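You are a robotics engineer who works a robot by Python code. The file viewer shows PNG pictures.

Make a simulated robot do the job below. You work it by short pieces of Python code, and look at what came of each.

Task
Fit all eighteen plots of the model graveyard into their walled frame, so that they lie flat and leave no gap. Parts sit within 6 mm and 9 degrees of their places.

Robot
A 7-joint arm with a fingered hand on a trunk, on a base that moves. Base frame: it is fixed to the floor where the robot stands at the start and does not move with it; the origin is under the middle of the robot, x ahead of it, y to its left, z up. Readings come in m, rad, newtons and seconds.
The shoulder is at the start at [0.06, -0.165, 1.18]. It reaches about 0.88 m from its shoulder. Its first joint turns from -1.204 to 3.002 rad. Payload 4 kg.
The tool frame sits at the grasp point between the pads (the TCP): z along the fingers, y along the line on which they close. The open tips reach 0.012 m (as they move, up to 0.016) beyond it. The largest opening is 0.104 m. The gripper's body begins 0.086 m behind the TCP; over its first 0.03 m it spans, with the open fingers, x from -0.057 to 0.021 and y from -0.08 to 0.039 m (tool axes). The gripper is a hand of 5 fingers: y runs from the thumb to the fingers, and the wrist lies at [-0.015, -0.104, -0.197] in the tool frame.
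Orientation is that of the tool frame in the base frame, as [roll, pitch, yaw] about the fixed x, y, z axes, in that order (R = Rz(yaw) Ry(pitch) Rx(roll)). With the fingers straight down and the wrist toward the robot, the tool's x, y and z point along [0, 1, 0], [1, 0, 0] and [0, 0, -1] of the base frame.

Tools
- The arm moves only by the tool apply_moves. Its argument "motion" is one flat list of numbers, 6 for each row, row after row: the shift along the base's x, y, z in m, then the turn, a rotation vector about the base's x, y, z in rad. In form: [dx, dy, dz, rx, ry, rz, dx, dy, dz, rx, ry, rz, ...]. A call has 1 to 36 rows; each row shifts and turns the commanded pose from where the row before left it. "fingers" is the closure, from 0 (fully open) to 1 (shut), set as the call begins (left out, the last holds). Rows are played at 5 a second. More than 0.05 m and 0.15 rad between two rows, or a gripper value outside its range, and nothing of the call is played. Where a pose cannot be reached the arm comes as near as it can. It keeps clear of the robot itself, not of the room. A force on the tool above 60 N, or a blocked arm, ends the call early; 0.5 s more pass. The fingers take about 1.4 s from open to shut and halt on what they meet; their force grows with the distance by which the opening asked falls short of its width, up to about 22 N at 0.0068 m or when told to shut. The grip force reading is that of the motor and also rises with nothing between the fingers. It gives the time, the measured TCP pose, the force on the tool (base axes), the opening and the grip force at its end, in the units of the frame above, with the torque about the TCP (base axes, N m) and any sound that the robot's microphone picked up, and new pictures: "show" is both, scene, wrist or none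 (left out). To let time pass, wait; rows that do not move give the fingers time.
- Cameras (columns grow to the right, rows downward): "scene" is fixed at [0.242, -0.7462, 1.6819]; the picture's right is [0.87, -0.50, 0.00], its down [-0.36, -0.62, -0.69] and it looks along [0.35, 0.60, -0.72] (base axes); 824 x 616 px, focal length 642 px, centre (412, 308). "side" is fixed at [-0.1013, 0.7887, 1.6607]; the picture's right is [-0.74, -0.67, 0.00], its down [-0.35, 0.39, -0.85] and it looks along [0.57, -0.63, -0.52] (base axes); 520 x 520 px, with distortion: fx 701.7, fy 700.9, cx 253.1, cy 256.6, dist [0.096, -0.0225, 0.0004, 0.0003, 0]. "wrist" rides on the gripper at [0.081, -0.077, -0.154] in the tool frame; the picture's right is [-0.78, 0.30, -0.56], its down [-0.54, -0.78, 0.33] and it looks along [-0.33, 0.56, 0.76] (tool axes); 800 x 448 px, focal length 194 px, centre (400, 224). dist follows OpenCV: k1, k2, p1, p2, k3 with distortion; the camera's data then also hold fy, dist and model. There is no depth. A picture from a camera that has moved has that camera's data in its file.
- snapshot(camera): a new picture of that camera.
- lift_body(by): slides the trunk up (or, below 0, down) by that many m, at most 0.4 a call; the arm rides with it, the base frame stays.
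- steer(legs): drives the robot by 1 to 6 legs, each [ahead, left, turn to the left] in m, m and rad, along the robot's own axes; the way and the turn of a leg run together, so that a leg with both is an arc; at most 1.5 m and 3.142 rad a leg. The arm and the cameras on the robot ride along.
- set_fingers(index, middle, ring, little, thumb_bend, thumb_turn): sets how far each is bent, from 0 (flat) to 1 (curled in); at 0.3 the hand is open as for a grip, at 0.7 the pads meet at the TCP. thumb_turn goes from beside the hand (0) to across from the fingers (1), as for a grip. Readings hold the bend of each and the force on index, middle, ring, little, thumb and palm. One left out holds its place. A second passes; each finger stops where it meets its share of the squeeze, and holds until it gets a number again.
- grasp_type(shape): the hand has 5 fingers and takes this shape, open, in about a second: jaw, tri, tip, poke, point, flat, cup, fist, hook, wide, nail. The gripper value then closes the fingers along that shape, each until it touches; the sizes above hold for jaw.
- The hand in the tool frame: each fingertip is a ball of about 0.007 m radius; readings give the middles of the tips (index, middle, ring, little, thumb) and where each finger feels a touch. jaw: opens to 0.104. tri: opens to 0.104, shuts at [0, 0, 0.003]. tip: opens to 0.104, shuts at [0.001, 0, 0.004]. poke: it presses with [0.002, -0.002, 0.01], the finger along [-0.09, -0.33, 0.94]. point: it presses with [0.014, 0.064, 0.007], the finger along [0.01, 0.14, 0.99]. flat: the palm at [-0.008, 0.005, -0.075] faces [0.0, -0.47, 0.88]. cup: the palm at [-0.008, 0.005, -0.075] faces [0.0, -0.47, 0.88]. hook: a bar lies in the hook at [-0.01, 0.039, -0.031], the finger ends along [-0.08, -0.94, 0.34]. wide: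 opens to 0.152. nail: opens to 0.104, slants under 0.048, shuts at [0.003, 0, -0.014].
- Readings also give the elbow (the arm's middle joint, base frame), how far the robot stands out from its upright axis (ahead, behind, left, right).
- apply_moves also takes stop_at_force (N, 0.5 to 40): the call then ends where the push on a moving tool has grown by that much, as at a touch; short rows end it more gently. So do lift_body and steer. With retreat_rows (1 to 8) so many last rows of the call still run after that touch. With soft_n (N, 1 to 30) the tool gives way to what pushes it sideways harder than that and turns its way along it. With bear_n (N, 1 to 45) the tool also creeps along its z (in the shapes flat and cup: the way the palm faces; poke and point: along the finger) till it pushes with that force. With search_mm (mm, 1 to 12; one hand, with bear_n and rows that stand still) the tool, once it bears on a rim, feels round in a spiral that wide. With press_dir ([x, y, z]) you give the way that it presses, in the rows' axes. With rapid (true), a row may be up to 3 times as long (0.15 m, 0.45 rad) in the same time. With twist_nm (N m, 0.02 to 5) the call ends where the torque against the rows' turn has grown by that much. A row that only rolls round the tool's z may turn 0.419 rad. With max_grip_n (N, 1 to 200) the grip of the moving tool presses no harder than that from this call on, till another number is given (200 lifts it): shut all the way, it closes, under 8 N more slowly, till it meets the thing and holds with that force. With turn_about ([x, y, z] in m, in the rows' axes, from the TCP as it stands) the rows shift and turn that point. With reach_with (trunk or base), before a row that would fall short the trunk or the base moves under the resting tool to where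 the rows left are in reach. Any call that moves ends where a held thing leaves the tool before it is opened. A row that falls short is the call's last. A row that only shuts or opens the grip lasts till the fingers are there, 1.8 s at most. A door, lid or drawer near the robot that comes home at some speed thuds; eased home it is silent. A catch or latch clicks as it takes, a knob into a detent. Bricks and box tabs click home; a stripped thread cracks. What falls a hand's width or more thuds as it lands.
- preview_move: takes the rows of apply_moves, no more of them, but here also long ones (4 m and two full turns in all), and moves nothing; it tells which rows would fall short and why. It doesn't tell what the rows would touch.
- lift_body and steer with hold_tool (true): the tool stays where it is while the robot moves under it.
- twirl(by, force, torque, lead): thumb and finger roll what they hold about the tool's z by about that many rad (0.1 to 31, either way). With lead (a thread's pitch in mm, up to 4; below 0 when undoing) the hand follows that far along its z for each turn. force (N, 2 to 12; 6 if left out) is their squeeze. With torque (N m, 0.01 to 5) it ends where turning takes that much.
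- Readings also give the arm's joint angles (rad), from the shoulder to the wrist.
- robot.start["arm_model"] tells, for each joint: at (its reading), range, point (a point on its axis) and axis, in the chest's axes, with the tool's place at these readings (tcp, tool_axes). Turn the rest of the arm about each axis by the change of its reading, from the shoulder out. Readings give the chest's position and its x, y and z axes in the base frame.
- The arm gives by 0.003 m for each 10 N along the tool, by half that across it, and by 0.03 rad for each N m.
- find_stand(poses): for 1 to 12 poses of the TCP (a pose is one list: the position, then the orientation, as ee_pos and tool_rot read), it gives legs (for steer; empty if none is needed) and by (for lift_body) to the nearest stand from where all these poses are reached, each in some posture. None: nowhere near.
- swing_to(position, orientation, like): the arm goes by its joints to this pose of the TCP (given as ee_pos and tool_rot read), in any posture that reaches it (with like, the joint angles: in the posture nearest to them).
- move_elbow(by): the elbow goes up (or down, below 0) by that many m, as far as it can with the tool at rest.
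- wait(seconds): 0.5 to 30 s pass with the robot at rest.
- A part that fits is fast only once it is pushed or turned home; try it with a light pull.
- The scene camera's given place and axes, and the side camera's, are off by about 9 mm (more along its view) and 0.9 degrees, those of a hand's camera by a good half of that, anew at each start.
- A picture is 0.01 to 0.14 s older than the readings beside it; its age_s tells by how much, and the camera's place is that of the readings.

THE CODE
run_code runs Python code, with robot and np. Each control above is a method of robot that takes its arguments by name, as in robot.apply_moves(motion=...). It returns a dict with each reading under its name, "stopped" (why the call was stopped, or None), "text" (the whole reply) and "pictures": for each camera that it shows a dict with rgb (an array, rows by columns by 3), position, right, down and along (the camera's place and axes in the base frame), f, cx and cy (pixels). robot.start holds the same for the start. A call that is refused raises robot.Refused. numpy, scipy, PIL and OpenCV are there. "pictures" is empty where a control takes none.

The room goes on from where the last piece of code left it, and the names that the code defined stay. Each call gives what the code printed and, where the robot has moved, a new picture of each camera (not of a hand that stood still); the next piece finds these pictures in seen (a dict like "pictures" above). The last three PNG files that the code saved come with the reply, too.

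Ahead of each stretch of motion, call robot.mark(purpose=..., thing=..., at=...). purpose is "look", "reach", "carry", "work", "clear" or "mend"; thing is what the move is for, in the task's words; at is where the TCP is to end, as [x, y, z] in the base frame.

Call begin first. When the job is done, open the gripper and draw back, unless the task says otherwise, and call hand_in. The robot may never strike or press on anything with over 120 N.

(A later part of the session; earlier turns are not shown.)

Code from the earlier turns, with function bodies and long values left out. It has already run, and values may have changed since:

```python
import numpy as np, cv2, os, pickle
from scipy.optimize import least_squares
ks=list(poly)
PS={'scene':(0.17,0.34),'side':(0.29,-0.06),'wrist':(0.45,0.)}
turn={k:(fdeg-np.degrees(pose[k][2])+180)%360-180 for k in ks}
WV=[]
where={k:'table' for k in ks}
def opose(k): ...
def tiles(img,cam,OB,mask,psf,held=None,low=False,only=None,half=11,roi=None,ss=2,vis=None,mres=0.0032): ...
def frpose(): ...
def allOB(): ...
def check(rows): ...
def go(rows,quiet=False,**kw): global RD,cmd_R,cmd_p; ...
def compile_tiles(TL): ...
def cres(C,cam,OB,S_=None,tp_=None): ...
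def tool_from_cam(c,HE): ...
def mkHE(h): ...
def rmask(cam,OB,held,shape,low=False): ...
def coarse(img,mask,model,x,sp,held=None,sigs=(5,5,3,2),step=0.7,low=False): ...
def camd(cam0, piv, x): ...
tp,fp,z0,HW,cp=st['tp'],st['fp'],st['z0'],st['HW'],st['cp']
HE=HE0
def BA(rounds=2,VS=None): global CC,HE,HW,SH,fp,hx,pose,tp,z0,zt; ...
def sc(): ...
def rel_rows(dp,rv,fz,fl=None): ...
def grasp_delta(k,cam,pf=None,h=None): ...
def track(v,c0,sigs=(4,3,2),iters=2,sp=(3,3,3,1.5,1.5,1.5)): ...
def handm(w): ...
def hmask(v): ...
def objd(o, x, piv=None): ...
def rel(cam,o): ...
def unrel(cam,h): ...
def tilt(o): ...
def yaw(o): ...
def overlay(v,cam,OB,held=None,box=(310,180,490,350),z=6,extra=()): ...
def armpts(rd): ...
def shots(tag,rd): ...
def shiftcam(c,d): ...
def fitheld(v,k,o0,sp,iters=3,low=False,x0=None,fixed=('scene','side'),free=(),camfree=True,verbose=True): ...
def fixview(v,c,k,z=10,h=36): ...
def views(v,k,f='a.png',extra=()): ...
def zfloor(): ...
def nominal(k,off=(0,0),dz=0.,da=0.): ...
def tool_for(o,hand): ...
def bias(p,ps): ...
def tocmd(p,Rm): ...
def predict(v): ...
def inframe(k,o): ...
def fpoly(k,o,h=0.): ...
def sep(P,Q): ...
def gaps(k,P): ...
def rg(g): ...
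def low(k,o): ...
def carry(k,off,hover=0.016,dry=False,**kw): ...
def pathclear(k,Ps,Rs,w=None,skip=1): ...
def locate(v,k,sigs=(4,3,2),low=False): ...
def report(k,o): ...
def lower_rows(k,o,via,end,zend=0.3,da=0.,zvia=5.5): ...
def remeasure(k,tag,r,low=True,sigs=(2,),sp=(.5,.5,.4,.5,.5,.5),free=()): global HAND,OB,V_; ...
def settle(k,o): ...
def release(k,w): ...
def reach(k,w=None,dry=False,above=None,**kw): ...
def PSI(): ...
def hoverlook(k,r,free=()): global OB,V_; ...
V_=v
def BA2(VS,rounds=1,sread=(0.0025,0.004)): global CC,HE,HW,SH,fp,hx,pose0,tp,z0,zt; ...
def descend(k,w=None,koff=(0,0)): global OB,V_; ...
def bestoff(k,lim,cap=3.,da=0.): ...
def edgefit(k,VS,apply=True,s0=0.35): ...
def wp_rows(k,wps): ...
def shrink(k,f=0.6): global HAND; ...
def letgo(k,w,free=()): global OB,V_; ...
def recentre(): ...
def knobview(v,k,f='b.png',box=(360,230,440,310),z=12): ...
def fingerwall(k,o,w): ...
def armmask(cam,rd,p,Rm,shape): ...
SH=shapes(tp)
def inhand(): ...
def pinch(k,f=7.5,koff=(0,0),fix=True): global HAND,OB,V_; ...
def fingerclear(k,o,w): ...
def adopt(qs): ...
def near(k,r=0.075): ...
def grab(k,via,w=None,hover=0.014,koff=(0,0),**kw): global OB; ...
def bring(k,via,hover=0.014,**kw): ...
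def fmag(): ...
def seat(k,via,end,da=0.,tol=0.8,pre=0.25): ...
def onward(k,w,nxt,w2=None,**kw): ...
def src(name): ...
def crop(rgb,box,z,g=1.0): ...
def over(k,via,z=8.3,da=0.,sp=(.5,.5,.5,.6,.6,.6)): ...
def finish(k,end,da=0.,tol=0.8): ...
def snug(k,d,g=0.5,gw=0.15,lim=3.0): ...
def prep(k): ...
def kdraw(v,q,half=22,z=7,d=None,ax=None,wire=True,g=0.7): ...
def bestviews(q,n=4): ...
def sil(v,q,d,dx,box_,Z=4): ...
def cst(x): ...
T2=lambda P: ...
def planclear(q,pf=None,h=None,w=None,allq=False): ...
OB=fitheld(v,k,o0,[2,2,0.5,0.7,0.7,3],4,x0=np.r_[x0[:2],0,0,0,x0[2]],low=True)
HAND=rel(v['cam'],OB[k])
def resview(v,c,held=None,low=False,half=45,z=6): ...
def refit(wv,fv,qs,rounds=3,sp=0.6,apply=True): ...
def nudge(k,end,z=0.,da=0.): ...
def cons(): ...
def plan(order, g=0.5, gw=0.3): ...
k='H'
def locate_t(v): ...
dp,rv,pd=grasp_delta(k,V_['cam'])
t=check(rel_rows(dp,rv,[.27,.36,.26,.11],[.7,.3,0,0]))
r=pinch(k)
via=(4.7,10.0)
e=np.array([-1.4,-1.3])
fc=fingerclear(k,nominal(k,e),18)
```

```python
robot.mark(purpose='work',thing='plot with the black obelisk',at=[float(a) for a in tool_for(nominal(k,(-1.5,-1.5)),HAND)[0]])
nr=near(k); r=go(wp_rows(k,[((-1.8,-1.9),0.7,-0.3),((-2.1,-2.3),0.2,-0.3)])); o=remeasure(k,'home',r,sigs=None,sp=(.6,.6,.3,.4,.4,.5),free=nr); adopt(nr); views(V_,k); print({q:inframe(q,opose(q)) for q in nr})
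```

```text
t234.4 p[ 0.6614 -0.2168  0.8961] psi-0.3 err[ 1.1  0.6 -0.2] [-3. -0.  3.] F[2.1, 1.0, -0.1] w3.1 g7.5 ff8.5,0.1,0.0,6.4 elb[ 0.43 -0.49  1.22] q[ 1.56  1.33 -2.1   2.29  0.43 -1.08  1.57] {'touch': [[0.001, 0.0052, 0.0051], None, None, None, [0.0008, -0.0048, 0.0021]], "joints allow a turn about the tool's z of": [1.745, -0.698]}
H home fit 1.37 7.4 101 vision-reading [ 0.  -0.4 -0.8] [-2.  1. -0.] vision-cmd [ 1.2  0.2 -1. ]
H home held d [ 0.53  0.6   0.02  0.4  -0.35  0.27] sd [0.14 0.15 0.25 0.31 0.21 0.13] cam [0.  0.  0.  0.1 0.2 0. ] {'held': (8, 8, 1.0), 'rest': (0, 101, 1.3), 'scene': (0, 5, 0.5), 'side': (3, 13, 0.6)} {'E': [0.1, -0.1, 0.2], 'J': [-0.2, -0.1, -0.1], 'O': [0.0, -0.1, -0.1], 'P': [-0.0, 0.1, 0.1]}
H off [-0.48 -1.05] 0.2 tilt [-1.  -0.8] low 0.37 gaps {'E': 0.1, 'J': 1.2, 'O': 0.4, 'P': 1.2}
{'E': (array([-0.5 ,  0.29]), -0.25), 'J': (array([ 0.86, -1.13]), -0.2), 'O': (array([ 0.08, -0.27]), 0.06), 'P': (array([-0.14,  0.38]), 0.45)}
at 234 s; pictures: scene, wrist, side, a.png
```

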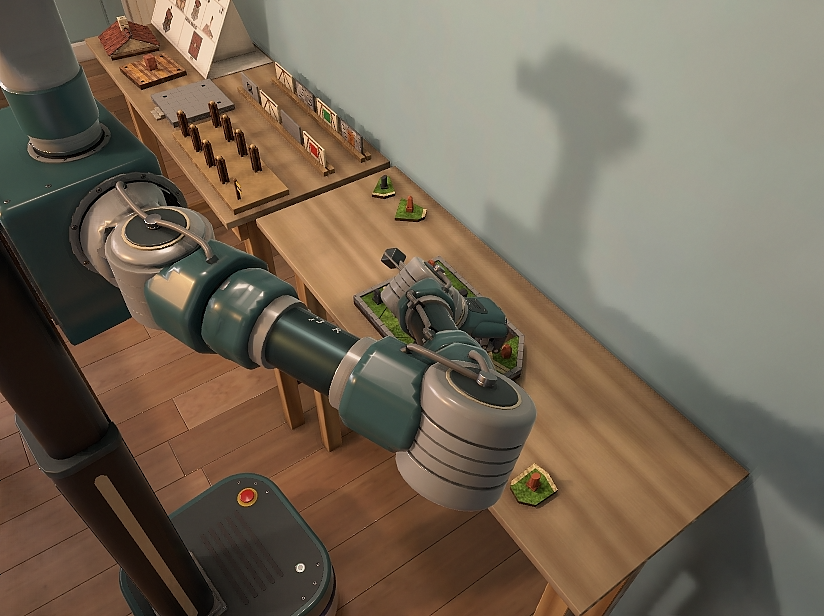

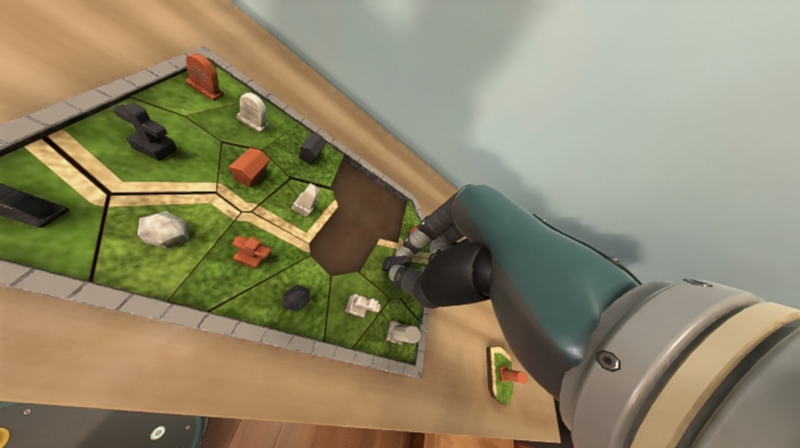

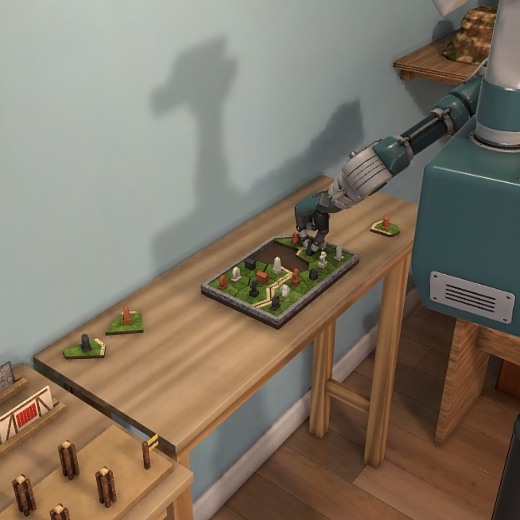

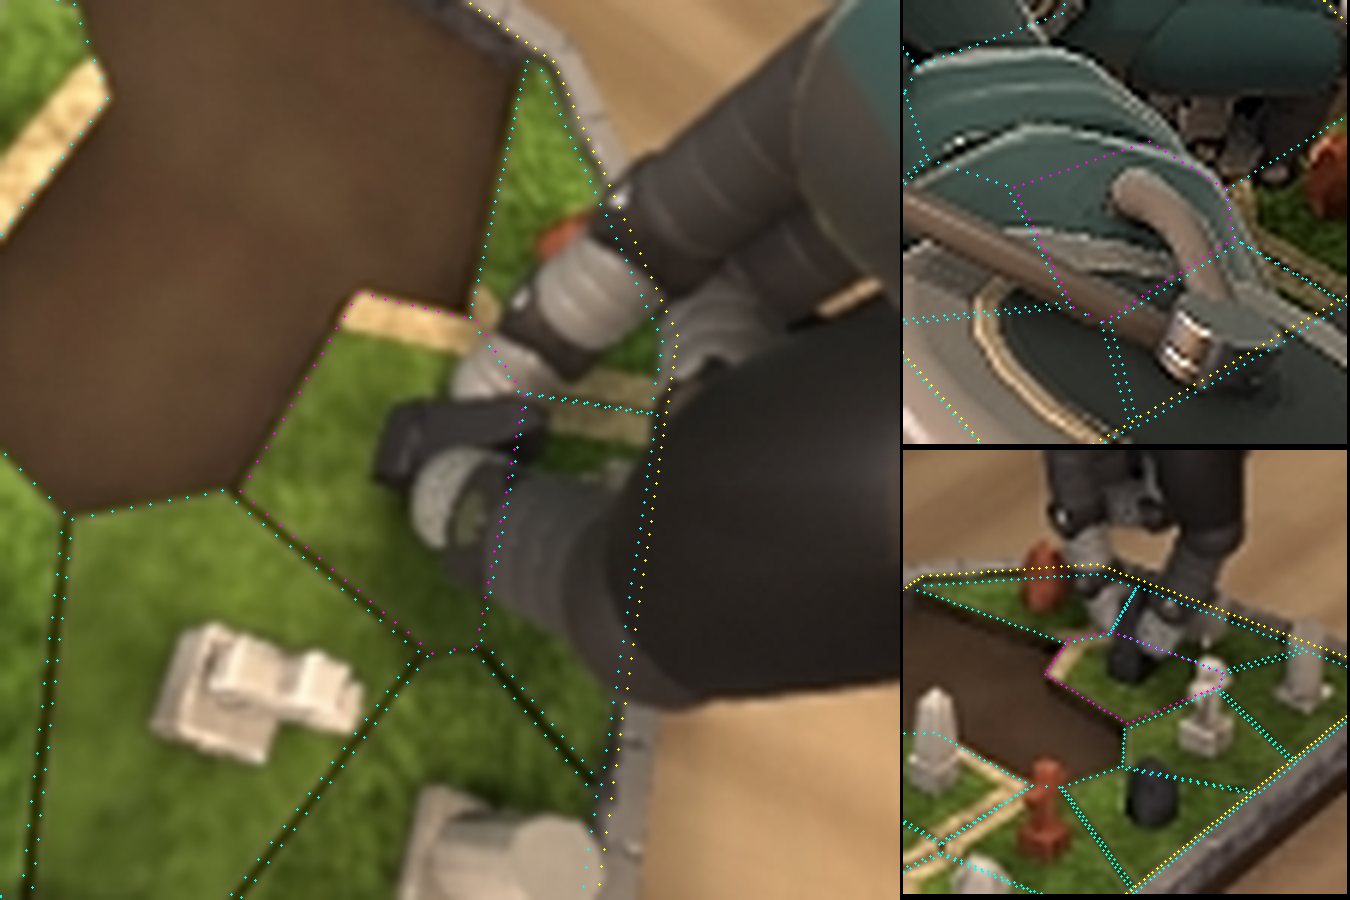

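```python
ok=onward('H',20,'Q',w2=24); k='Q'; print(ok)
if ok: prep(k); print(bestoff(k,12),bestoff(k,16))
```

```text
t235.9 p[ 0.6601 -0.2183  0.8956] psi-0.4 err[-0.2 -0.9 -0.7] [-3.  1.  1.] F[0.0, 0.0, -0.2] w20.7 g0.1 ff0.1,0.0,0.0,0.1 elb[ 0.43 -0.49  1.22] q[ 1.55  1.34 -2.1   2.29  0.43 -1.08  1.57] {'mean force': [0.87, 0.78, 0.32], "joints allow a turn about the tool's z of": [1.745, -0.698]}
H open fit 1.27 7.2 111 vision-reading [ 0.7 -0.4 -0.8] [-1.  3.  1.] vision-cmd [ 0.6 -1.3 -1.5]
H open held d [0. 0. 0. 0. 0. 0.] sd [1. 1. 1. 1. 1. 1.] cam [ 0.1  0.  -0.1 -0.   0.   0. ] {'rest': (0, 111, 1.3), 'scene': (0, 5, 0.5), 'side': (0, 13, 0.6)} {'H': [-0.1, 0.0, 0.2], 'E': [0.5, 0.2, -0.0], 'J': [0.1, 0.0, -0.0], 'O': [0.1, 0.1, 0.2], 'P': [-0.0, -0.1, -0.1]}
H off [-0.43 -0.95] 0.64 tilt [0. 0.] low 0.0 gaps {'E': 0.7, 'J': 1.1, 'O': 0.3, 'P': 1.1}
E off [-0.    0.46] -0.3 tilt [0. 0.] low 0.0 gaps {'w1': 1.2, 'w2': 0.9, 'w3': 0.6, 'H': 0.7, 'J': 0.9}
J off [ 0.92 -1.11] -0.26 tilt [0. 0.] low 0.0 gaps {'w1': -0.5, 'E': 0.9, 'H': 1.1, 'O': 2.1}
O off [ 0.15 -0.17] 0.44 tilt [0. 0.] low 0.0 gaps {'w0': 0.5, 'w1': 0.3, 'H': 0.3, 'J': 2.1, 'P': 1.3}
P off [-0.16  0.27] 0.34 tilt [0. 0.] low 0.0 gaps {'w0': 0.5, 'H': 1.1, 'I': 1.4, 'O': 1.3}
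10 rows; wall 177 clear (8.9, 'Q') 
t238.3 p[ 0.6189 -0.4407  0.9016] psi29.9 err[-0.7 -2.9 -2.3] [-0. -8.  1.] F[0.0, -0.6, 0.4] w23.3 g0.0 ff0.1,0.1,0.1,0.0 elb[ 0.23 -0.53  1.21] q[ 1.7   1.94 -2.06  1.87  1.77 -0.65 -0.59] {"joints allow a turn about the tool's z of": [0.175, -2.793]}
Q hover fit 0.97 6.5 42 vision-reading [ 1.2 -0.9 -1.4] [2. 1. 0.] vision-cmd [ 0.4 -3.8 -3.7]
Q hover held d [0. 0. 0. 0. 0. 0.] sd [1. 1. 1. 1. 1. 1.] cam [ 0.4  0.1 -0.2  0.2  0.1  0.3] {'rest': (0, 41, 0.9)} {'Q': [0.3, 0.3, -0.0]}
to go [ -1.1   3.4 -18.7] [-3.  9. -5.]
True
{'pf': 15, 'pick': np.float64(29.677049279005033), 'w': 12.3, 'h': 18, 'pen': np.float64(0.12740040345521095), 'cl': {'A': np.float64(19.823925606165798), 'B': np.float64(23.02224457839293), 'C': np.float64(50.9973338379037), 'E': np.float64(49.645751642587925), 'G': np.float64(52.329321610128055), 'H': np.float64(23.090113605764373), 'I': np.float64(32.00481915431388), 'J': np.float64(55.75795061176391), 'N': np.float64(27.389988708863974), 'P': np.float64(22.765695606237713)}, 'wc': np.float64(218.98269784260827), 'd': (np.float64(0.40953057741682286), np.float64(0.31120739015073384))}
3 ((1.5, -1.0), {'C': 3.2, 'H': 1.3, 'I': 3.1, 'N': 1.3, 'P': 1.9})
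5 ((4.5, -1.5), {'C': 5.2, 'H': 1.4, 'I': 6.0, 'N': 1.4, 'P': 4.2})
8 ((7.5, -2.0), {'C': 7.3, 'H': 1.6, 'N': 1.5, 'P': 6.5})
[[  63.6 -142.4]
 [  55.7 -147.6]
 [  47.1 -169.3]
 [  59.1 -189. ]
 [  99.2 -197.3]
 [ 110.3 -171.6]
 [ 109.4 -148.3]] [  80.46455438 -168.38687289]
((10.5, -2.5), {'H': 1.7, 'N': 1.7}) ((15.0, -3.25), {'H': 1.8, 'N': 1.8})
at 238 s; pictures: scene, wrist, side, b.png, a.png, c.png
```

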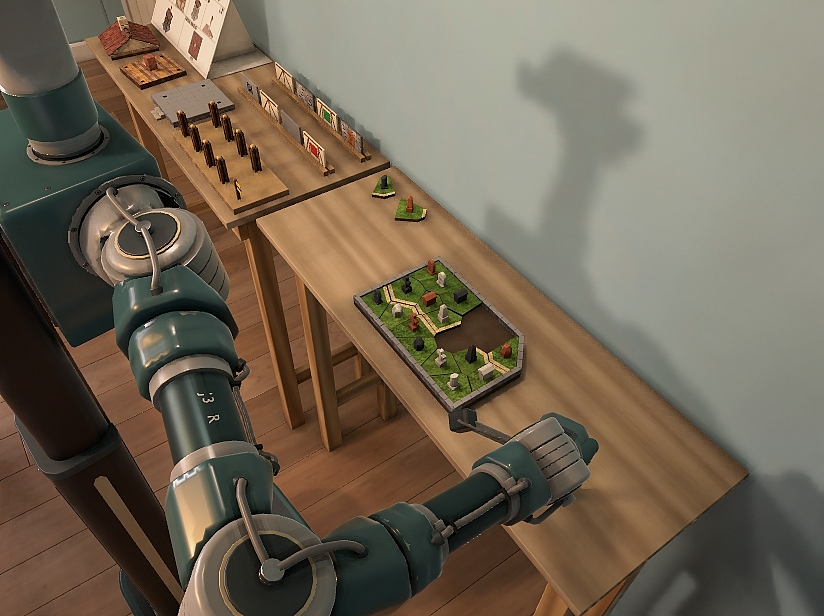

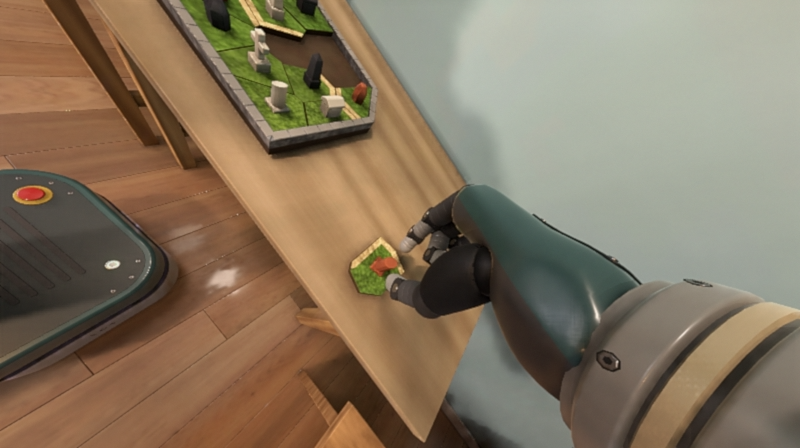

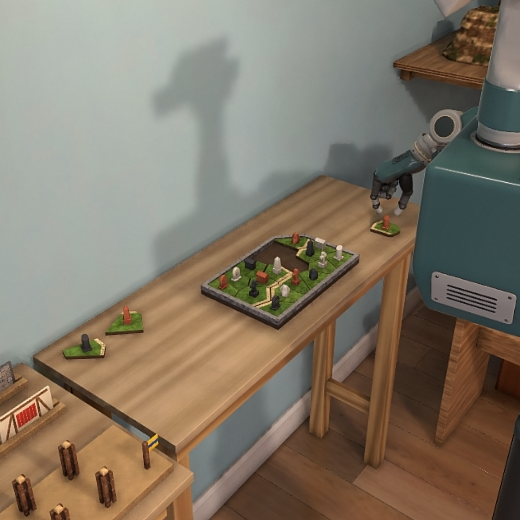

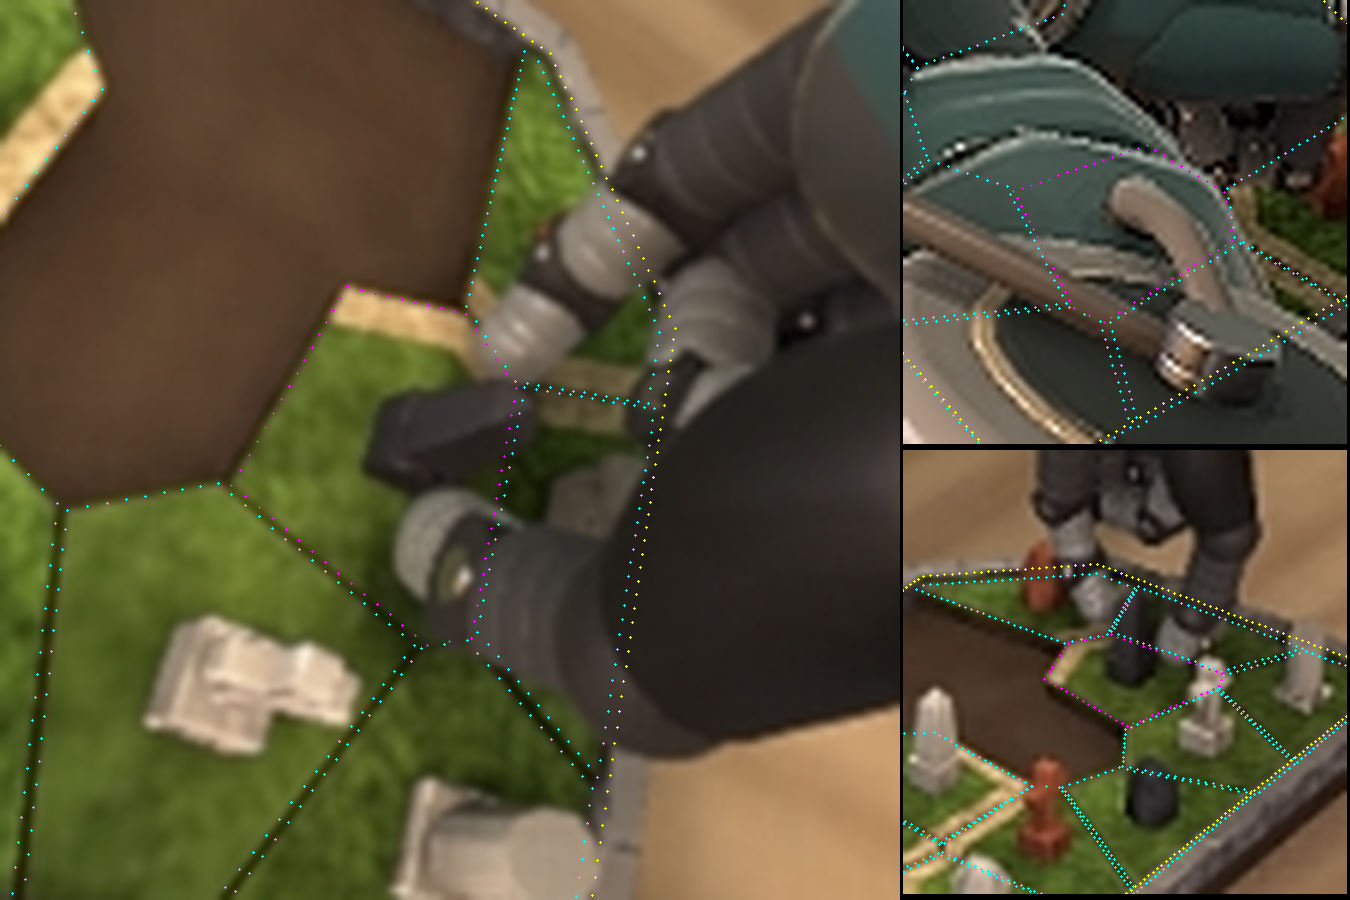

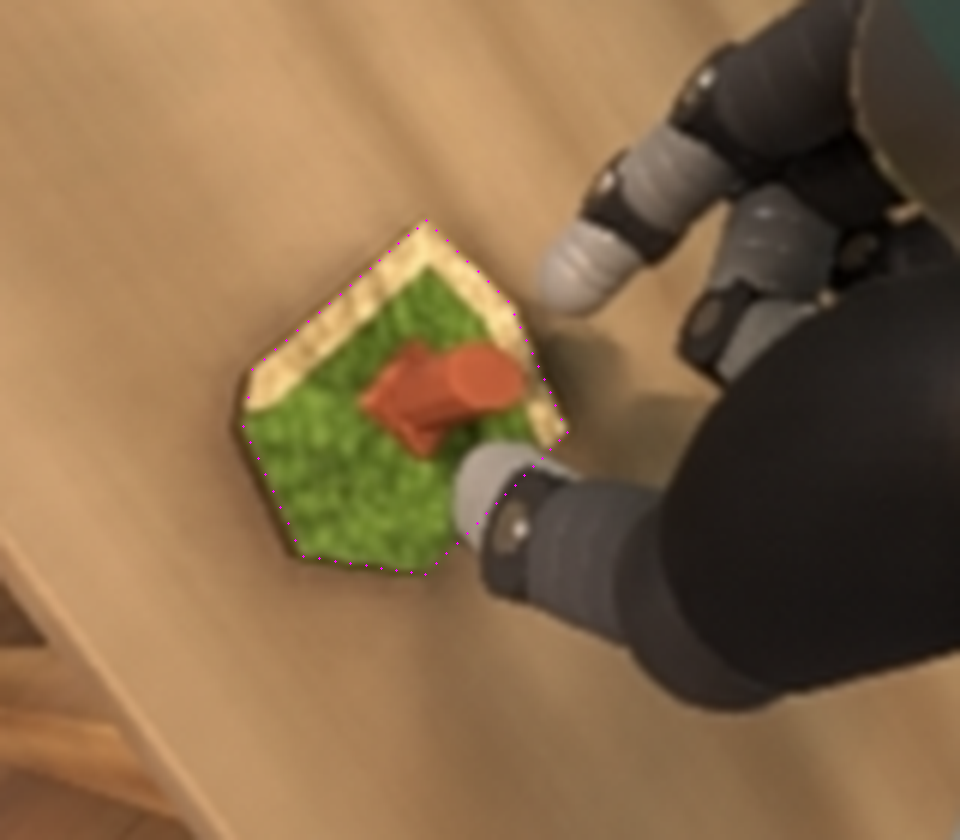

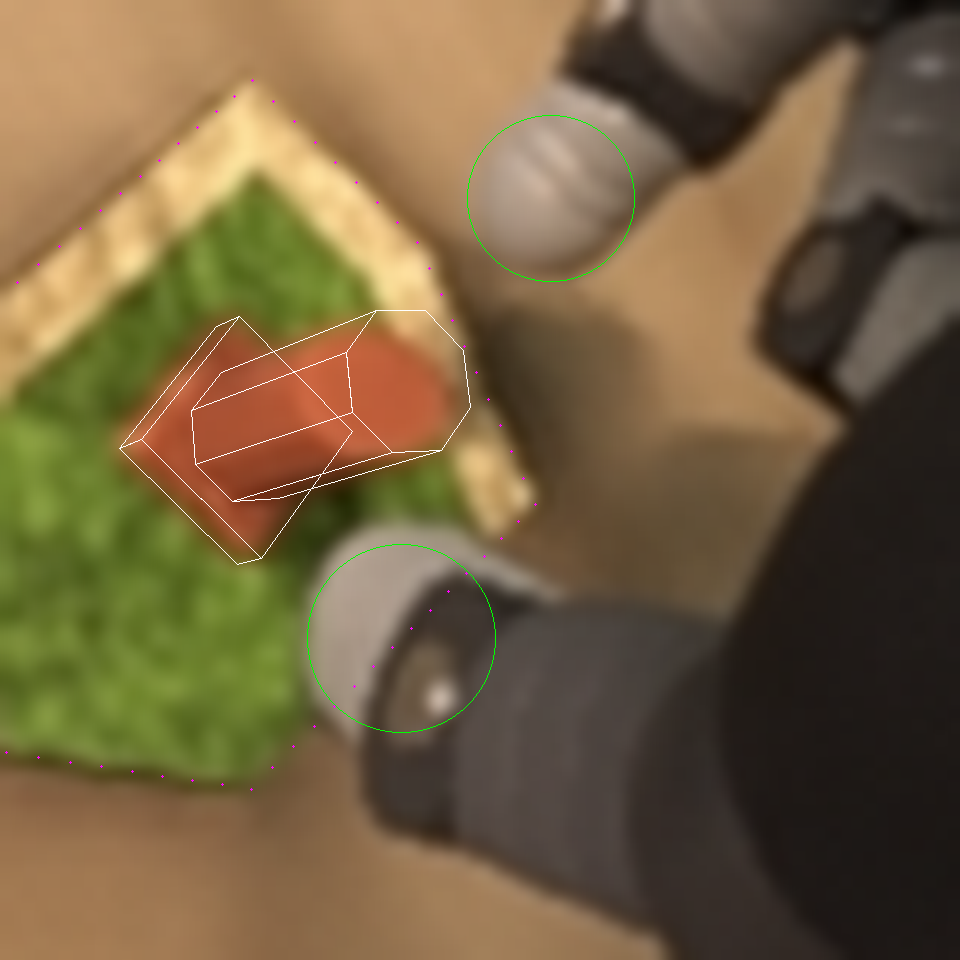

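```python
tg={v['tag']:v for v in WV}; placed=[q for q in ks if where[q]=='frame']; keepV=V_
new=refit([(tg['H open'],None,[]),(tg['H home'],'H',[]),(tg['Q hover'],None,[])],[(tg['Q hover'],'scene',[]),(tg['Q hover'],'side',[])],placed,rounds=3)
OB=V_['OB']
for q in placed: report(q,opose(q))
for d in (8,14,20,26,32,40):
    best=max(((min(gaps(k,SH[k]+[d,y]).values()),y) for y in np.arange(-10,1,0.25))); print(d,np.round(best,2))
```

```text
[1.33, 1.31, 0.89, 0.58, 0.6] -> [1.09, 1.06, 0.82, 0.51, 0.55]
[1.17, 1.16, 0.84, 0.5, 0.56] -> [1.1, 1.1, 0.82, 0.5, 0.57]
[1.13, 1.14, 0.82, 0.5, 0.57] -> [1.1, 1.1, 0.81, 0.5, 0.57]
C (array([0.11, 0.47]), -0.24) -> (array([0.27, 0.75]), -0.34)
D (array([0.81, 0.76]), -0.1) -> (array([0.83, 0.74]), -0.24)
E (array([-0.  ,  0.46]), -0.3) -> (array([0.16, 0.42]), -0.42)
F (array([-0.25,  0.39]), 0.24) -> (array([-0.  ,  0.47]), 0.26)
G (array([0.88, 2.15]), 0.33) -> (array([1.01, 2.14]), 0.2)
H (array([-0.43, -0.95]), 0.64) -> (array([-0.43, -0.83]), 0.6)
I (array([0.17, 0.6 ]), 0.38) -> (array([0.34, 0.98]), 0.41)
J (array([ 0.92, -1.11]), -0.26) -> (array([ 0.83, -0.67]), -0.11)
K (array([0.13, 0.45]), -0.3) -> (array([0.3 , 0.55]), -0.35)
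L (array([0.7 , 0.29]), -0.12) -> (array([0.94, 0.25]), -0.46)
M (array([0.56, 1.74]), -0.46) -> (array([0.64, 1.62]), -0.39)
N (array([-0.41, -0.12]), -1.4) -> (array([-0.16, -0.13]), -1.52)
O (array([ 0.15, -0.17]), 0.44) -> (array([ 0.14, -0.06]), 0.19)
P (array([-0.16,  0.27]), 0.34) -> (array([-0.11,  0.41]), 0.33)
R (array([0.03, 1.06]), -0.53) -> (array([-0.03,  0.58]), -0.33)
C off [0.27 0.75] -0.34 tilt [0. 0.] low 0.0 gaps {'w0': 1.0, 'F': 0.6, 'I': 0.8, 'K': 1.3, 'N': 0.3}
D off [0.83 0.74] -0.24 tilt [0. 0.] low 0.0 gaps {'w3': -0.1, 'w4': -0.2, 'L': 1.3, 'M': 0.4}
E off [0.16 0.42] -0.42 tilt [0. 0.] low 0.0 gaps {'w1': 1.2, 'w2': 0.6, 'w3': 0.4, 'H': 0.9, 'J': 0.8}
F off [-0.    0.47] 0.26 tilt [0. 0.] low 0.0 gaps {'w0': 0.7, 'C': 0.6, 'K': 1.4, 'L': 1.7, 'N': 6.3, 'R': 1.2}
G off [1.01 2.14] 0.2 tilt [0. 0.] low 0.0 gaps {'w3': -0.4, 'K': 1.2, 'M': 0.4, 'N': 2.8}
H off [-0.43 -0.83] 0.6 tilt [0. 0.] low 0.0 gaps {'E': 0.9, 'J': 0.8, 'O': 0.3, 'P': 1.1}
I off [0.34 0.98] 0.41 tilt [0. 0.] low 0.0 gaps {'w0': 0.9, 'C': 0.8, 'P': 1.6}
J off [ 0.83 -0.67] -0.11 tilt [0. 0.] low 0.0 gaps {'w1': 0.0, 'E': 0.8, 'H': 0.8, 'O': 2.0}
K off [0.3  0.55] -0.35 tilt [0. 0.] low 0.0 gaps {'C': 1.3, 'F': 1.4, 'G': 1.2, 'L': 0.8, 'M': 2.1, 'N': 1.4}
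L off [0.94 0.25] -0.46 tilt [0. 0.] low 0.0 gaps {'w4': 0.4, 'D': 1.3, 'F': 1.7, 'K': 0.8, 'M': 0.8, 'R': 2.1}
M off [0.64 1.62] -0.39 tilt [0. 0.] low 0.0 gaps {'w3': 0.0, 'D': 0.4, 'G': 0.4, 'K': 2.1, 'L': 0.8}
N off [-0.16 -0.13] -1.52 tilt [0. 0.] low 0.0 gaps {'C': 0.3, 'F': 6.3, 'G': 2.8, 'K': 1.4}
O off [ 0.14 -0.06] 0.19 tilt [0. 0.] low 0.0 gaps {'w0': 0.7, 'w1': 0.5, 'H': 0.3, 'J': 2.0, 'P': 1.3}
P off [-0.11  0.41] 0.33 tilt [0. 0.] low 0.0 gaps {'w0': 0.6, 'H': 1.1, 'I': 1.6, 'O': 1.3}
R off [-0.03  0.58] -0.33 tilt [0. 0.] low 0.0 gaps {'w0': 0.5, 'w4': 0.0, 'F': 1.2, 'L': 2.1}
8 [ 1.45 -2.  ]
14 [ 1.68 -3.  ]
20 [ 1.91 -4.  ]
26 [ 2.15 -5.  ]
32 [ 2.38 -6.  ]
40 [ 2.64 -7.5 ]
at 238 s; pictures: none, as the robot has not moved
```

```python
o=grab('Q',(14.0,-3.0),hover=0.0135)
```

```text
t239.5 p[ 0.6198 -0.436   0.8832] psi29.6 err[ 1.1 -1.6 -1.9] [-1. -5.  1.] F[1.0, -0.4, 1.1] w23.3 g0.1 ff0.1,0.0,0.0,0.0 elb[ 0.24 -0.53  1.21] q[ 1.69  1.91 -2.11  1.86  1.76 -0.59 -0.57] {"joints allow a turn about the tool's z of": [0.175, -2.793]}
Q down fit 1.0 6.7 38 vision-reading [-0.1 -0.3 -1.4] [1. 0. 3.] vision-cmd [ 1.  -1.9 -3.4]
left to go, tool axes [-1.4 -1.1  0.5] [ 2. -2. -1.]
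Q edges [ 0.   -0.03 -0.05 -0.   -0.04 -0.04 -0.02] pose [-0.1   0.14  0.01]
t241.2 p[ 0.6189 -0.4384  0.8835] psi29.6 err[ 0.6 -2.3 -1.1] [-3. -4.  2.] F[-0.2, -0.4, -0.7] w8.7 g7.6 ff5.8,0.1,0.0,5.8 elb[ 0.24 -0.53  1.21] q[ 1.69  1.91 -2.11  1.86  1.76 -0.59 -0.58] {'mean force': [-0.12, 0.34, 0.21], 'touch': [[0.0002, 0.006, 0.0044], None, None, None, [-0.0014, -0.006, 0.0031]], "joints allow a turn about the tool's z of": [0.175, -2.793]}
Q shut fit 0.78 6.8 31 vision-reading [ 0.4  0.8 -1.5] [1. 2. 4.] vision-cmd [ 1.  -1.6 -2.6]
Q shut held d [-0.46 -1.13 -0.    0.17  1.12  0.52] sd [0.25 0.18 0.37 0.39 0.26 0.14] cam [-0.   0.1 -0.1  0.  -0.1 -0.1] {'held': (7, 7, 0.7), 'rest': (0, 32, 0.9), 'side': (3, 3, 0.6)} {}
tilt [ 2.1 -0.3] lowest corner over table -0.49 in hand [-0.9 -1.1 21.1] [0.0014, 0.0091, 0.0041] [0.0008, -0.0125, 0.0029]
12 rows; wall 148 clear (16.3, 'H') 
t244.1 p[ 0.6771 -0.1653  0.9046] psi19.1 err[ 0.4  1.1 -2.1] [-6. -1.  8.] F[0.1, -1.0, -0.5] w8.3 g7.2 ff5.9,0.0,0.0,5.9 elb[ 0.45 -0.48  1.21] q[ 1.5   1.26 -1.96  2.22  0.6  -0.9   1.21] {'touch': [[-0.001, 0.0069, 0.0039], None, None, None, [-0.0012, -0.006, 0.0025]], "joints allow a turn about the tool's z of": [1.92, -0.524]}
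Q over fit 1.2 7.0 84 vision-reading [ 0.3  0.  -0. ] [1. 3. 0.] vision-cmd [ 0.7  1.2 -2.1]
Q over held d [-0.28 -0.32 -0.48  0.09  0.36 -0.31] sd [0.22 0.13 0.39 0.34 0.23 0.11] cam [ 0.  -0.1 -0.2  0.2 -0.2  0. ] {'held': (7, 7, 0.4), 'rest': (0, 84, 1.1), 'scene': (0, 6, 0.4), 'side': (2, 13, 0.5)} {'C': [-0.1, -0.1, 0.0], 'H': [0.0, 0.0, 0.0], 'I': [-0.3, -0.2, -0.1], 'N': [-0.1, -0.2, 0.0], 'P': [-0.0, -0.2, -0.1]}
Q off [14.36 -2.39] -0.15 tilt [0.6 0.1] low 10.64 gaps {'H': 2.4, 'N': 1.1}
[-1.  -1.5 21.4] {'C': (array([0.19, 0.62]), -0.27), 'H': (array([-0.4 , -0.81]), 0.61), 'I': (array([0.03, 0.79]), 0.14), 'N': (array([-0.3 , -0.32]), -1.49), 'P': (array([-0.14,  0.26]), 0.19)}
at 244 s; pictures: scene, wrist, side, c.png, a.png, b.png
```

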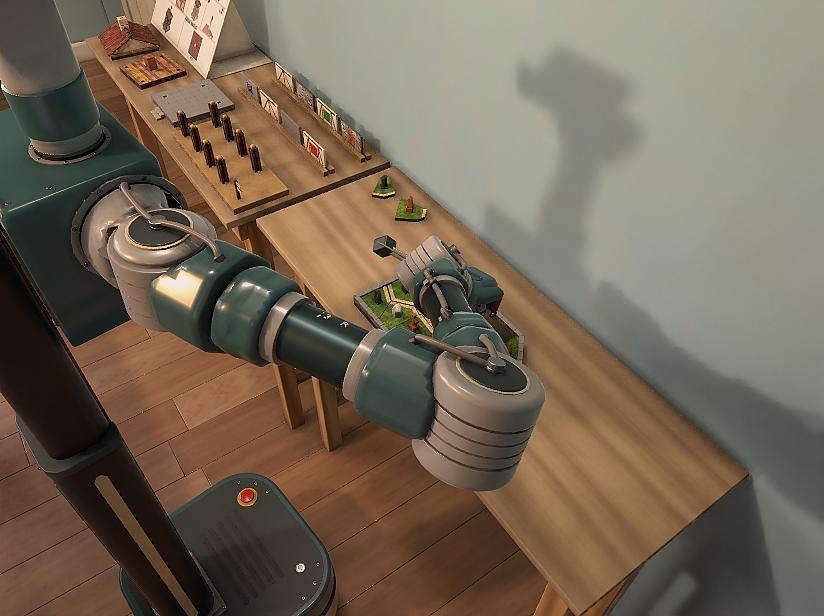

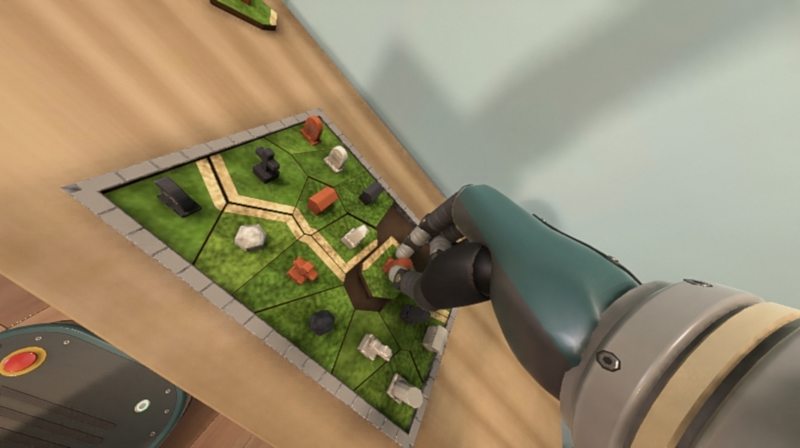

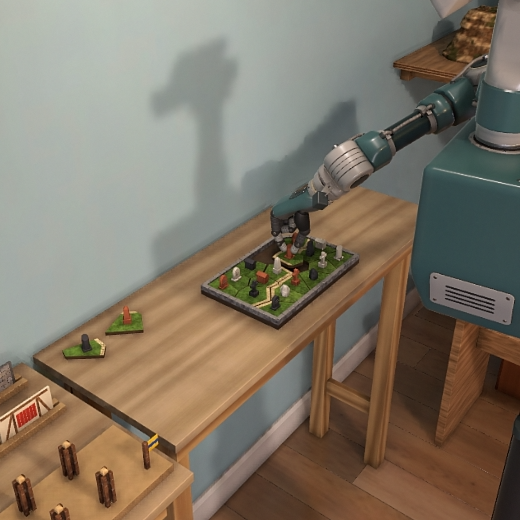

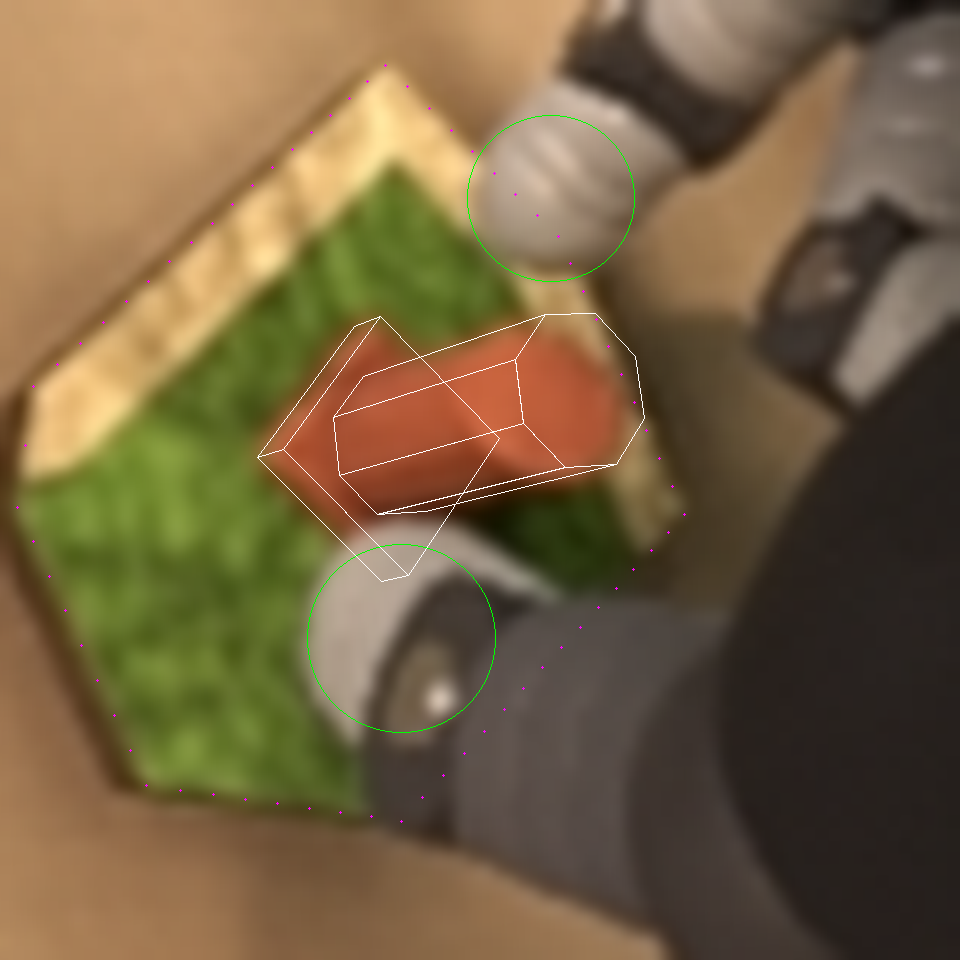

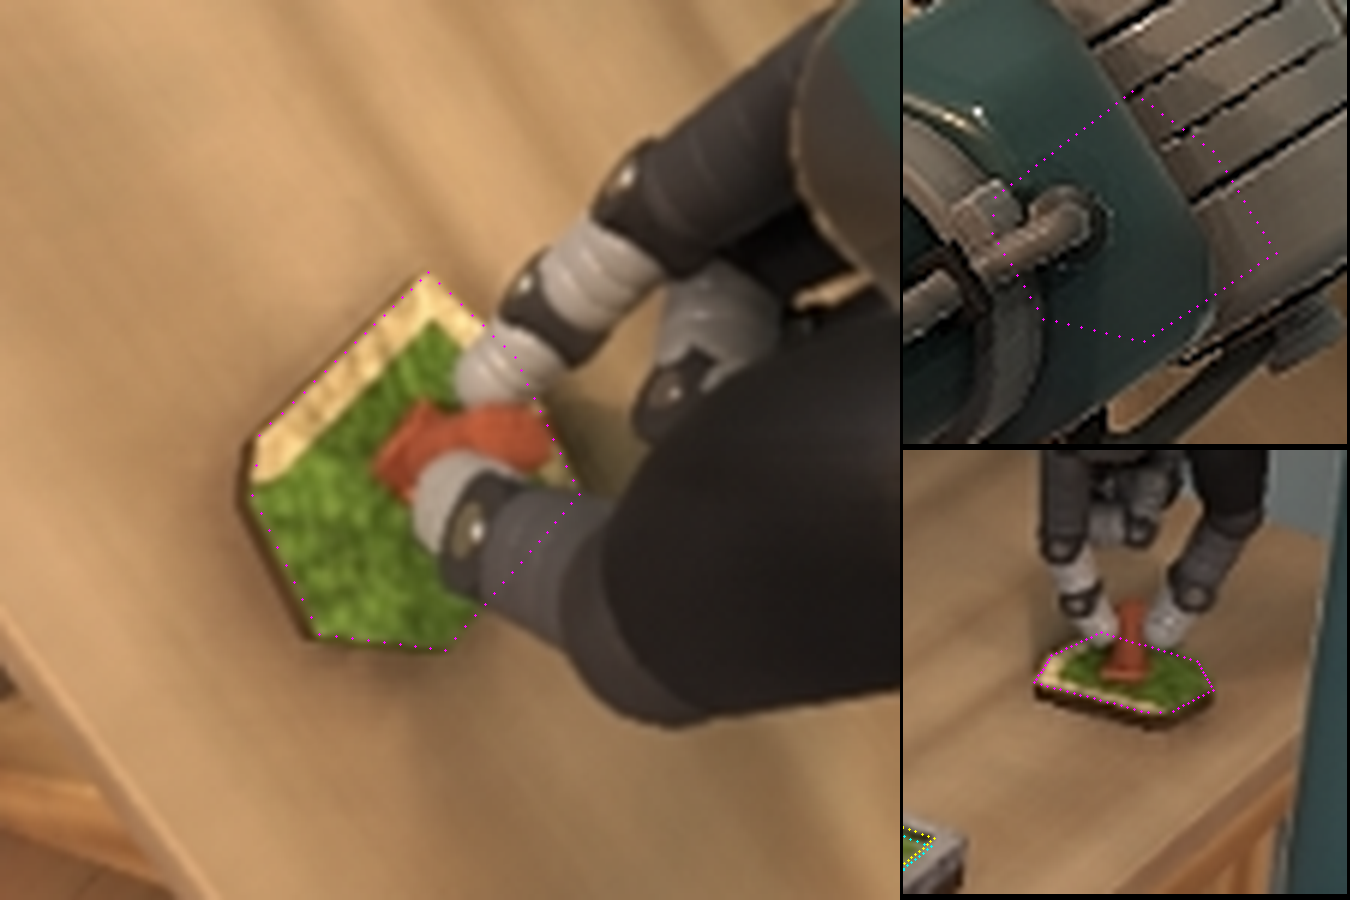

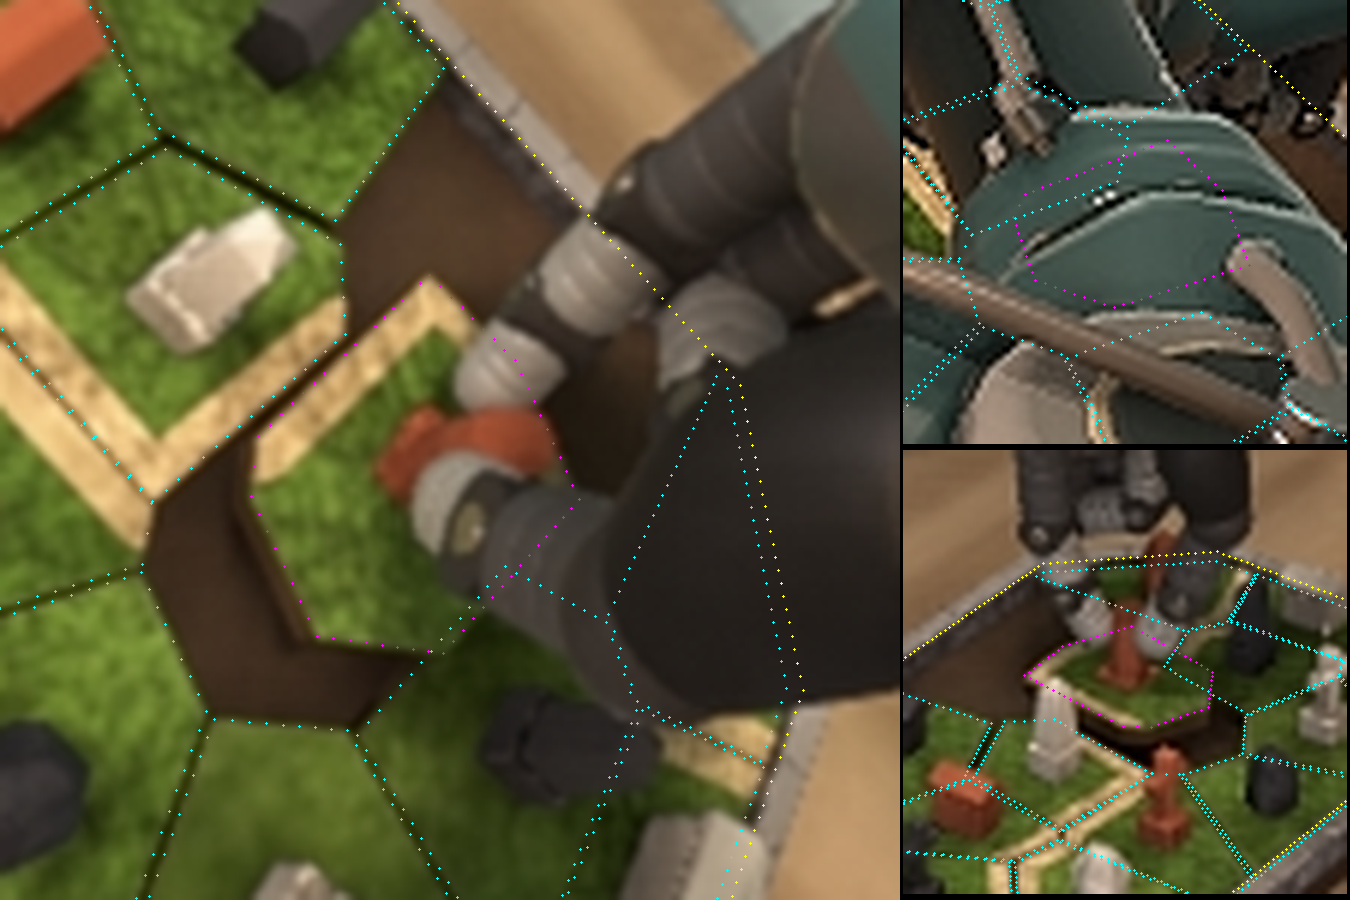

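```python
via=(14.0,-3.25); e=np.array([-1.3,0.3]); print(rg(gaps(k,SH[k]+np.array(via))),rg(gaps(k,SH[k]+e)))
fc=fingerclear(k,nominal(k,e),20); print(fc)
if min(fc.values())>2: print(seat(k,via,e,pre=0.27))
```

```text
{'H': 1.5, 'N': 1.7} {'C': 0.6, 'H': 1.9, 'I': 0.2, 'N': 0.2, 'P': 0.3}
{'C': 44.1, 'H': 27.4, 'I': 26.7, 'N': 24.2, 'P': 17.6}
gaps via {'H': 1.5, 'N': 1.7} end {'C': 0.6, 'H': 1.9, 'I': 0.2, 'N': 0.2, 'P': 0.3} fingers {'C': 44.1, 'H': 27.4, 'I': 27.8, 'N': 24.1, 'P': 19.2} 55.2
t245.3 p[ 0.6644 -0.1658  0.8962] psi19.1 err[-0.5 -0.1 -0.9] [-1. -4.  5.] F[-0.2, -1.0, -0.4] w8.3 g7.7 ff5.8,0.0,0.0,5.9 elb[ 0.45 -0.48  1.21] q[ 1.46  1.28 -1.96  2.25  0.52 -0.9   1.25] {'touch': [[-0.001, 0.0059, 0.0043], None, None, None, [-0.0006, -0.0065, 0.0029]], "joints allow a turn about the tool's z of": [1.92, -0.524]}
Q low fit 1.03 7.1 73 vision-reading [ 0.6  0.3 -0. ] [-1.  3. -0.] vision-cmd [ 0.1  0.2 -0.9]
Q low held d [-0.03  0.07 -0.28  0.26 -0.09  0.02] sd [0.18 0.12 0.31 0.32 0.21 0.12] cam [ 0.   0.1 -0.1  0.  -0.3 -0. ] {'held': (7, 7, 0.6), 'rest': (0, 73, 1.0), 'scene': (0, 8, 0.4), 'side': (1, 13, 0.6)} {'C': [0.2, 0.0, 0.2], 'H': [0.2, -0.0, -0.2], 'I': [0.1, -0.0, -0.1], 'N': [0.1, -0.1, 0.2], 'P': [-0.0, 0.1, 0.0]}
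Q off [ 2.11 -1.42] -0.13 tilt [-0.2 -0.6] low 2.2 gaps {'C': 3.9, 'H': 0.9, 'I': 4.0, 'N': 1.4, 'P': 2.3}
t246.1 p[ 0.6618 -0.1644  0.8925] psi19.2 err[ 0.4 -0.3 -2.1] [-3. -1.  5.] F[0.1, -0.5, 1.6] w8.3 g7.7 ff6.1,0.1,0.1,6.2 elb[ 0.45 -0.48  1.21] q[ 1.45  1.27 -1.96  2.26  0.52 -0.91  1.26] {'touch': [[-0.0013, 0.0065, 0.0038], None, None, None, [-0.0016, -0.0059, 0.0033]], "joints allow a turn about the tool's z of": [1.92, -0.524]}
Q set fit 1.23 6.9 74 vision-reading [ 0.2 -0.1  0.9] [-1.  0. -2.] vision-cmd [ 0.6 -0.4 -1.1]
Q set held d [ 0.64 -0.02 -0.03  0.06 -0.29  0.03] sd [0.18 0.11 0.26 0.3  0.22 0.12] cam [-0.  -0.   0.2 -0.1  0.2 -0. ] {'held': (7, 7, 0.9), 'rest': (0, 74, 1.1), 'scene': (0, 8, 0.4), 'side': (2, 12, 0.6)} {'C': [-0.0, 0.0, 0.0], 'H': [-0.0, -0.1, 0.1], 'I': [0.1, -0.0, 0.0], 'N': [-0.0, 0.1, 0.0], 'P': [-0.1, -0.1, 0.1]}
Q off [-0.23 -0.51] -0.06 tilt [-0.5 -0.1] low -0.41 gaps {'C': 1.8, 'H': 1.4, 'I': 1.5, 'N': 1.0, 'P': 0.7}
False
at 246 s; pictures: scene, wrist, side, a.png
```

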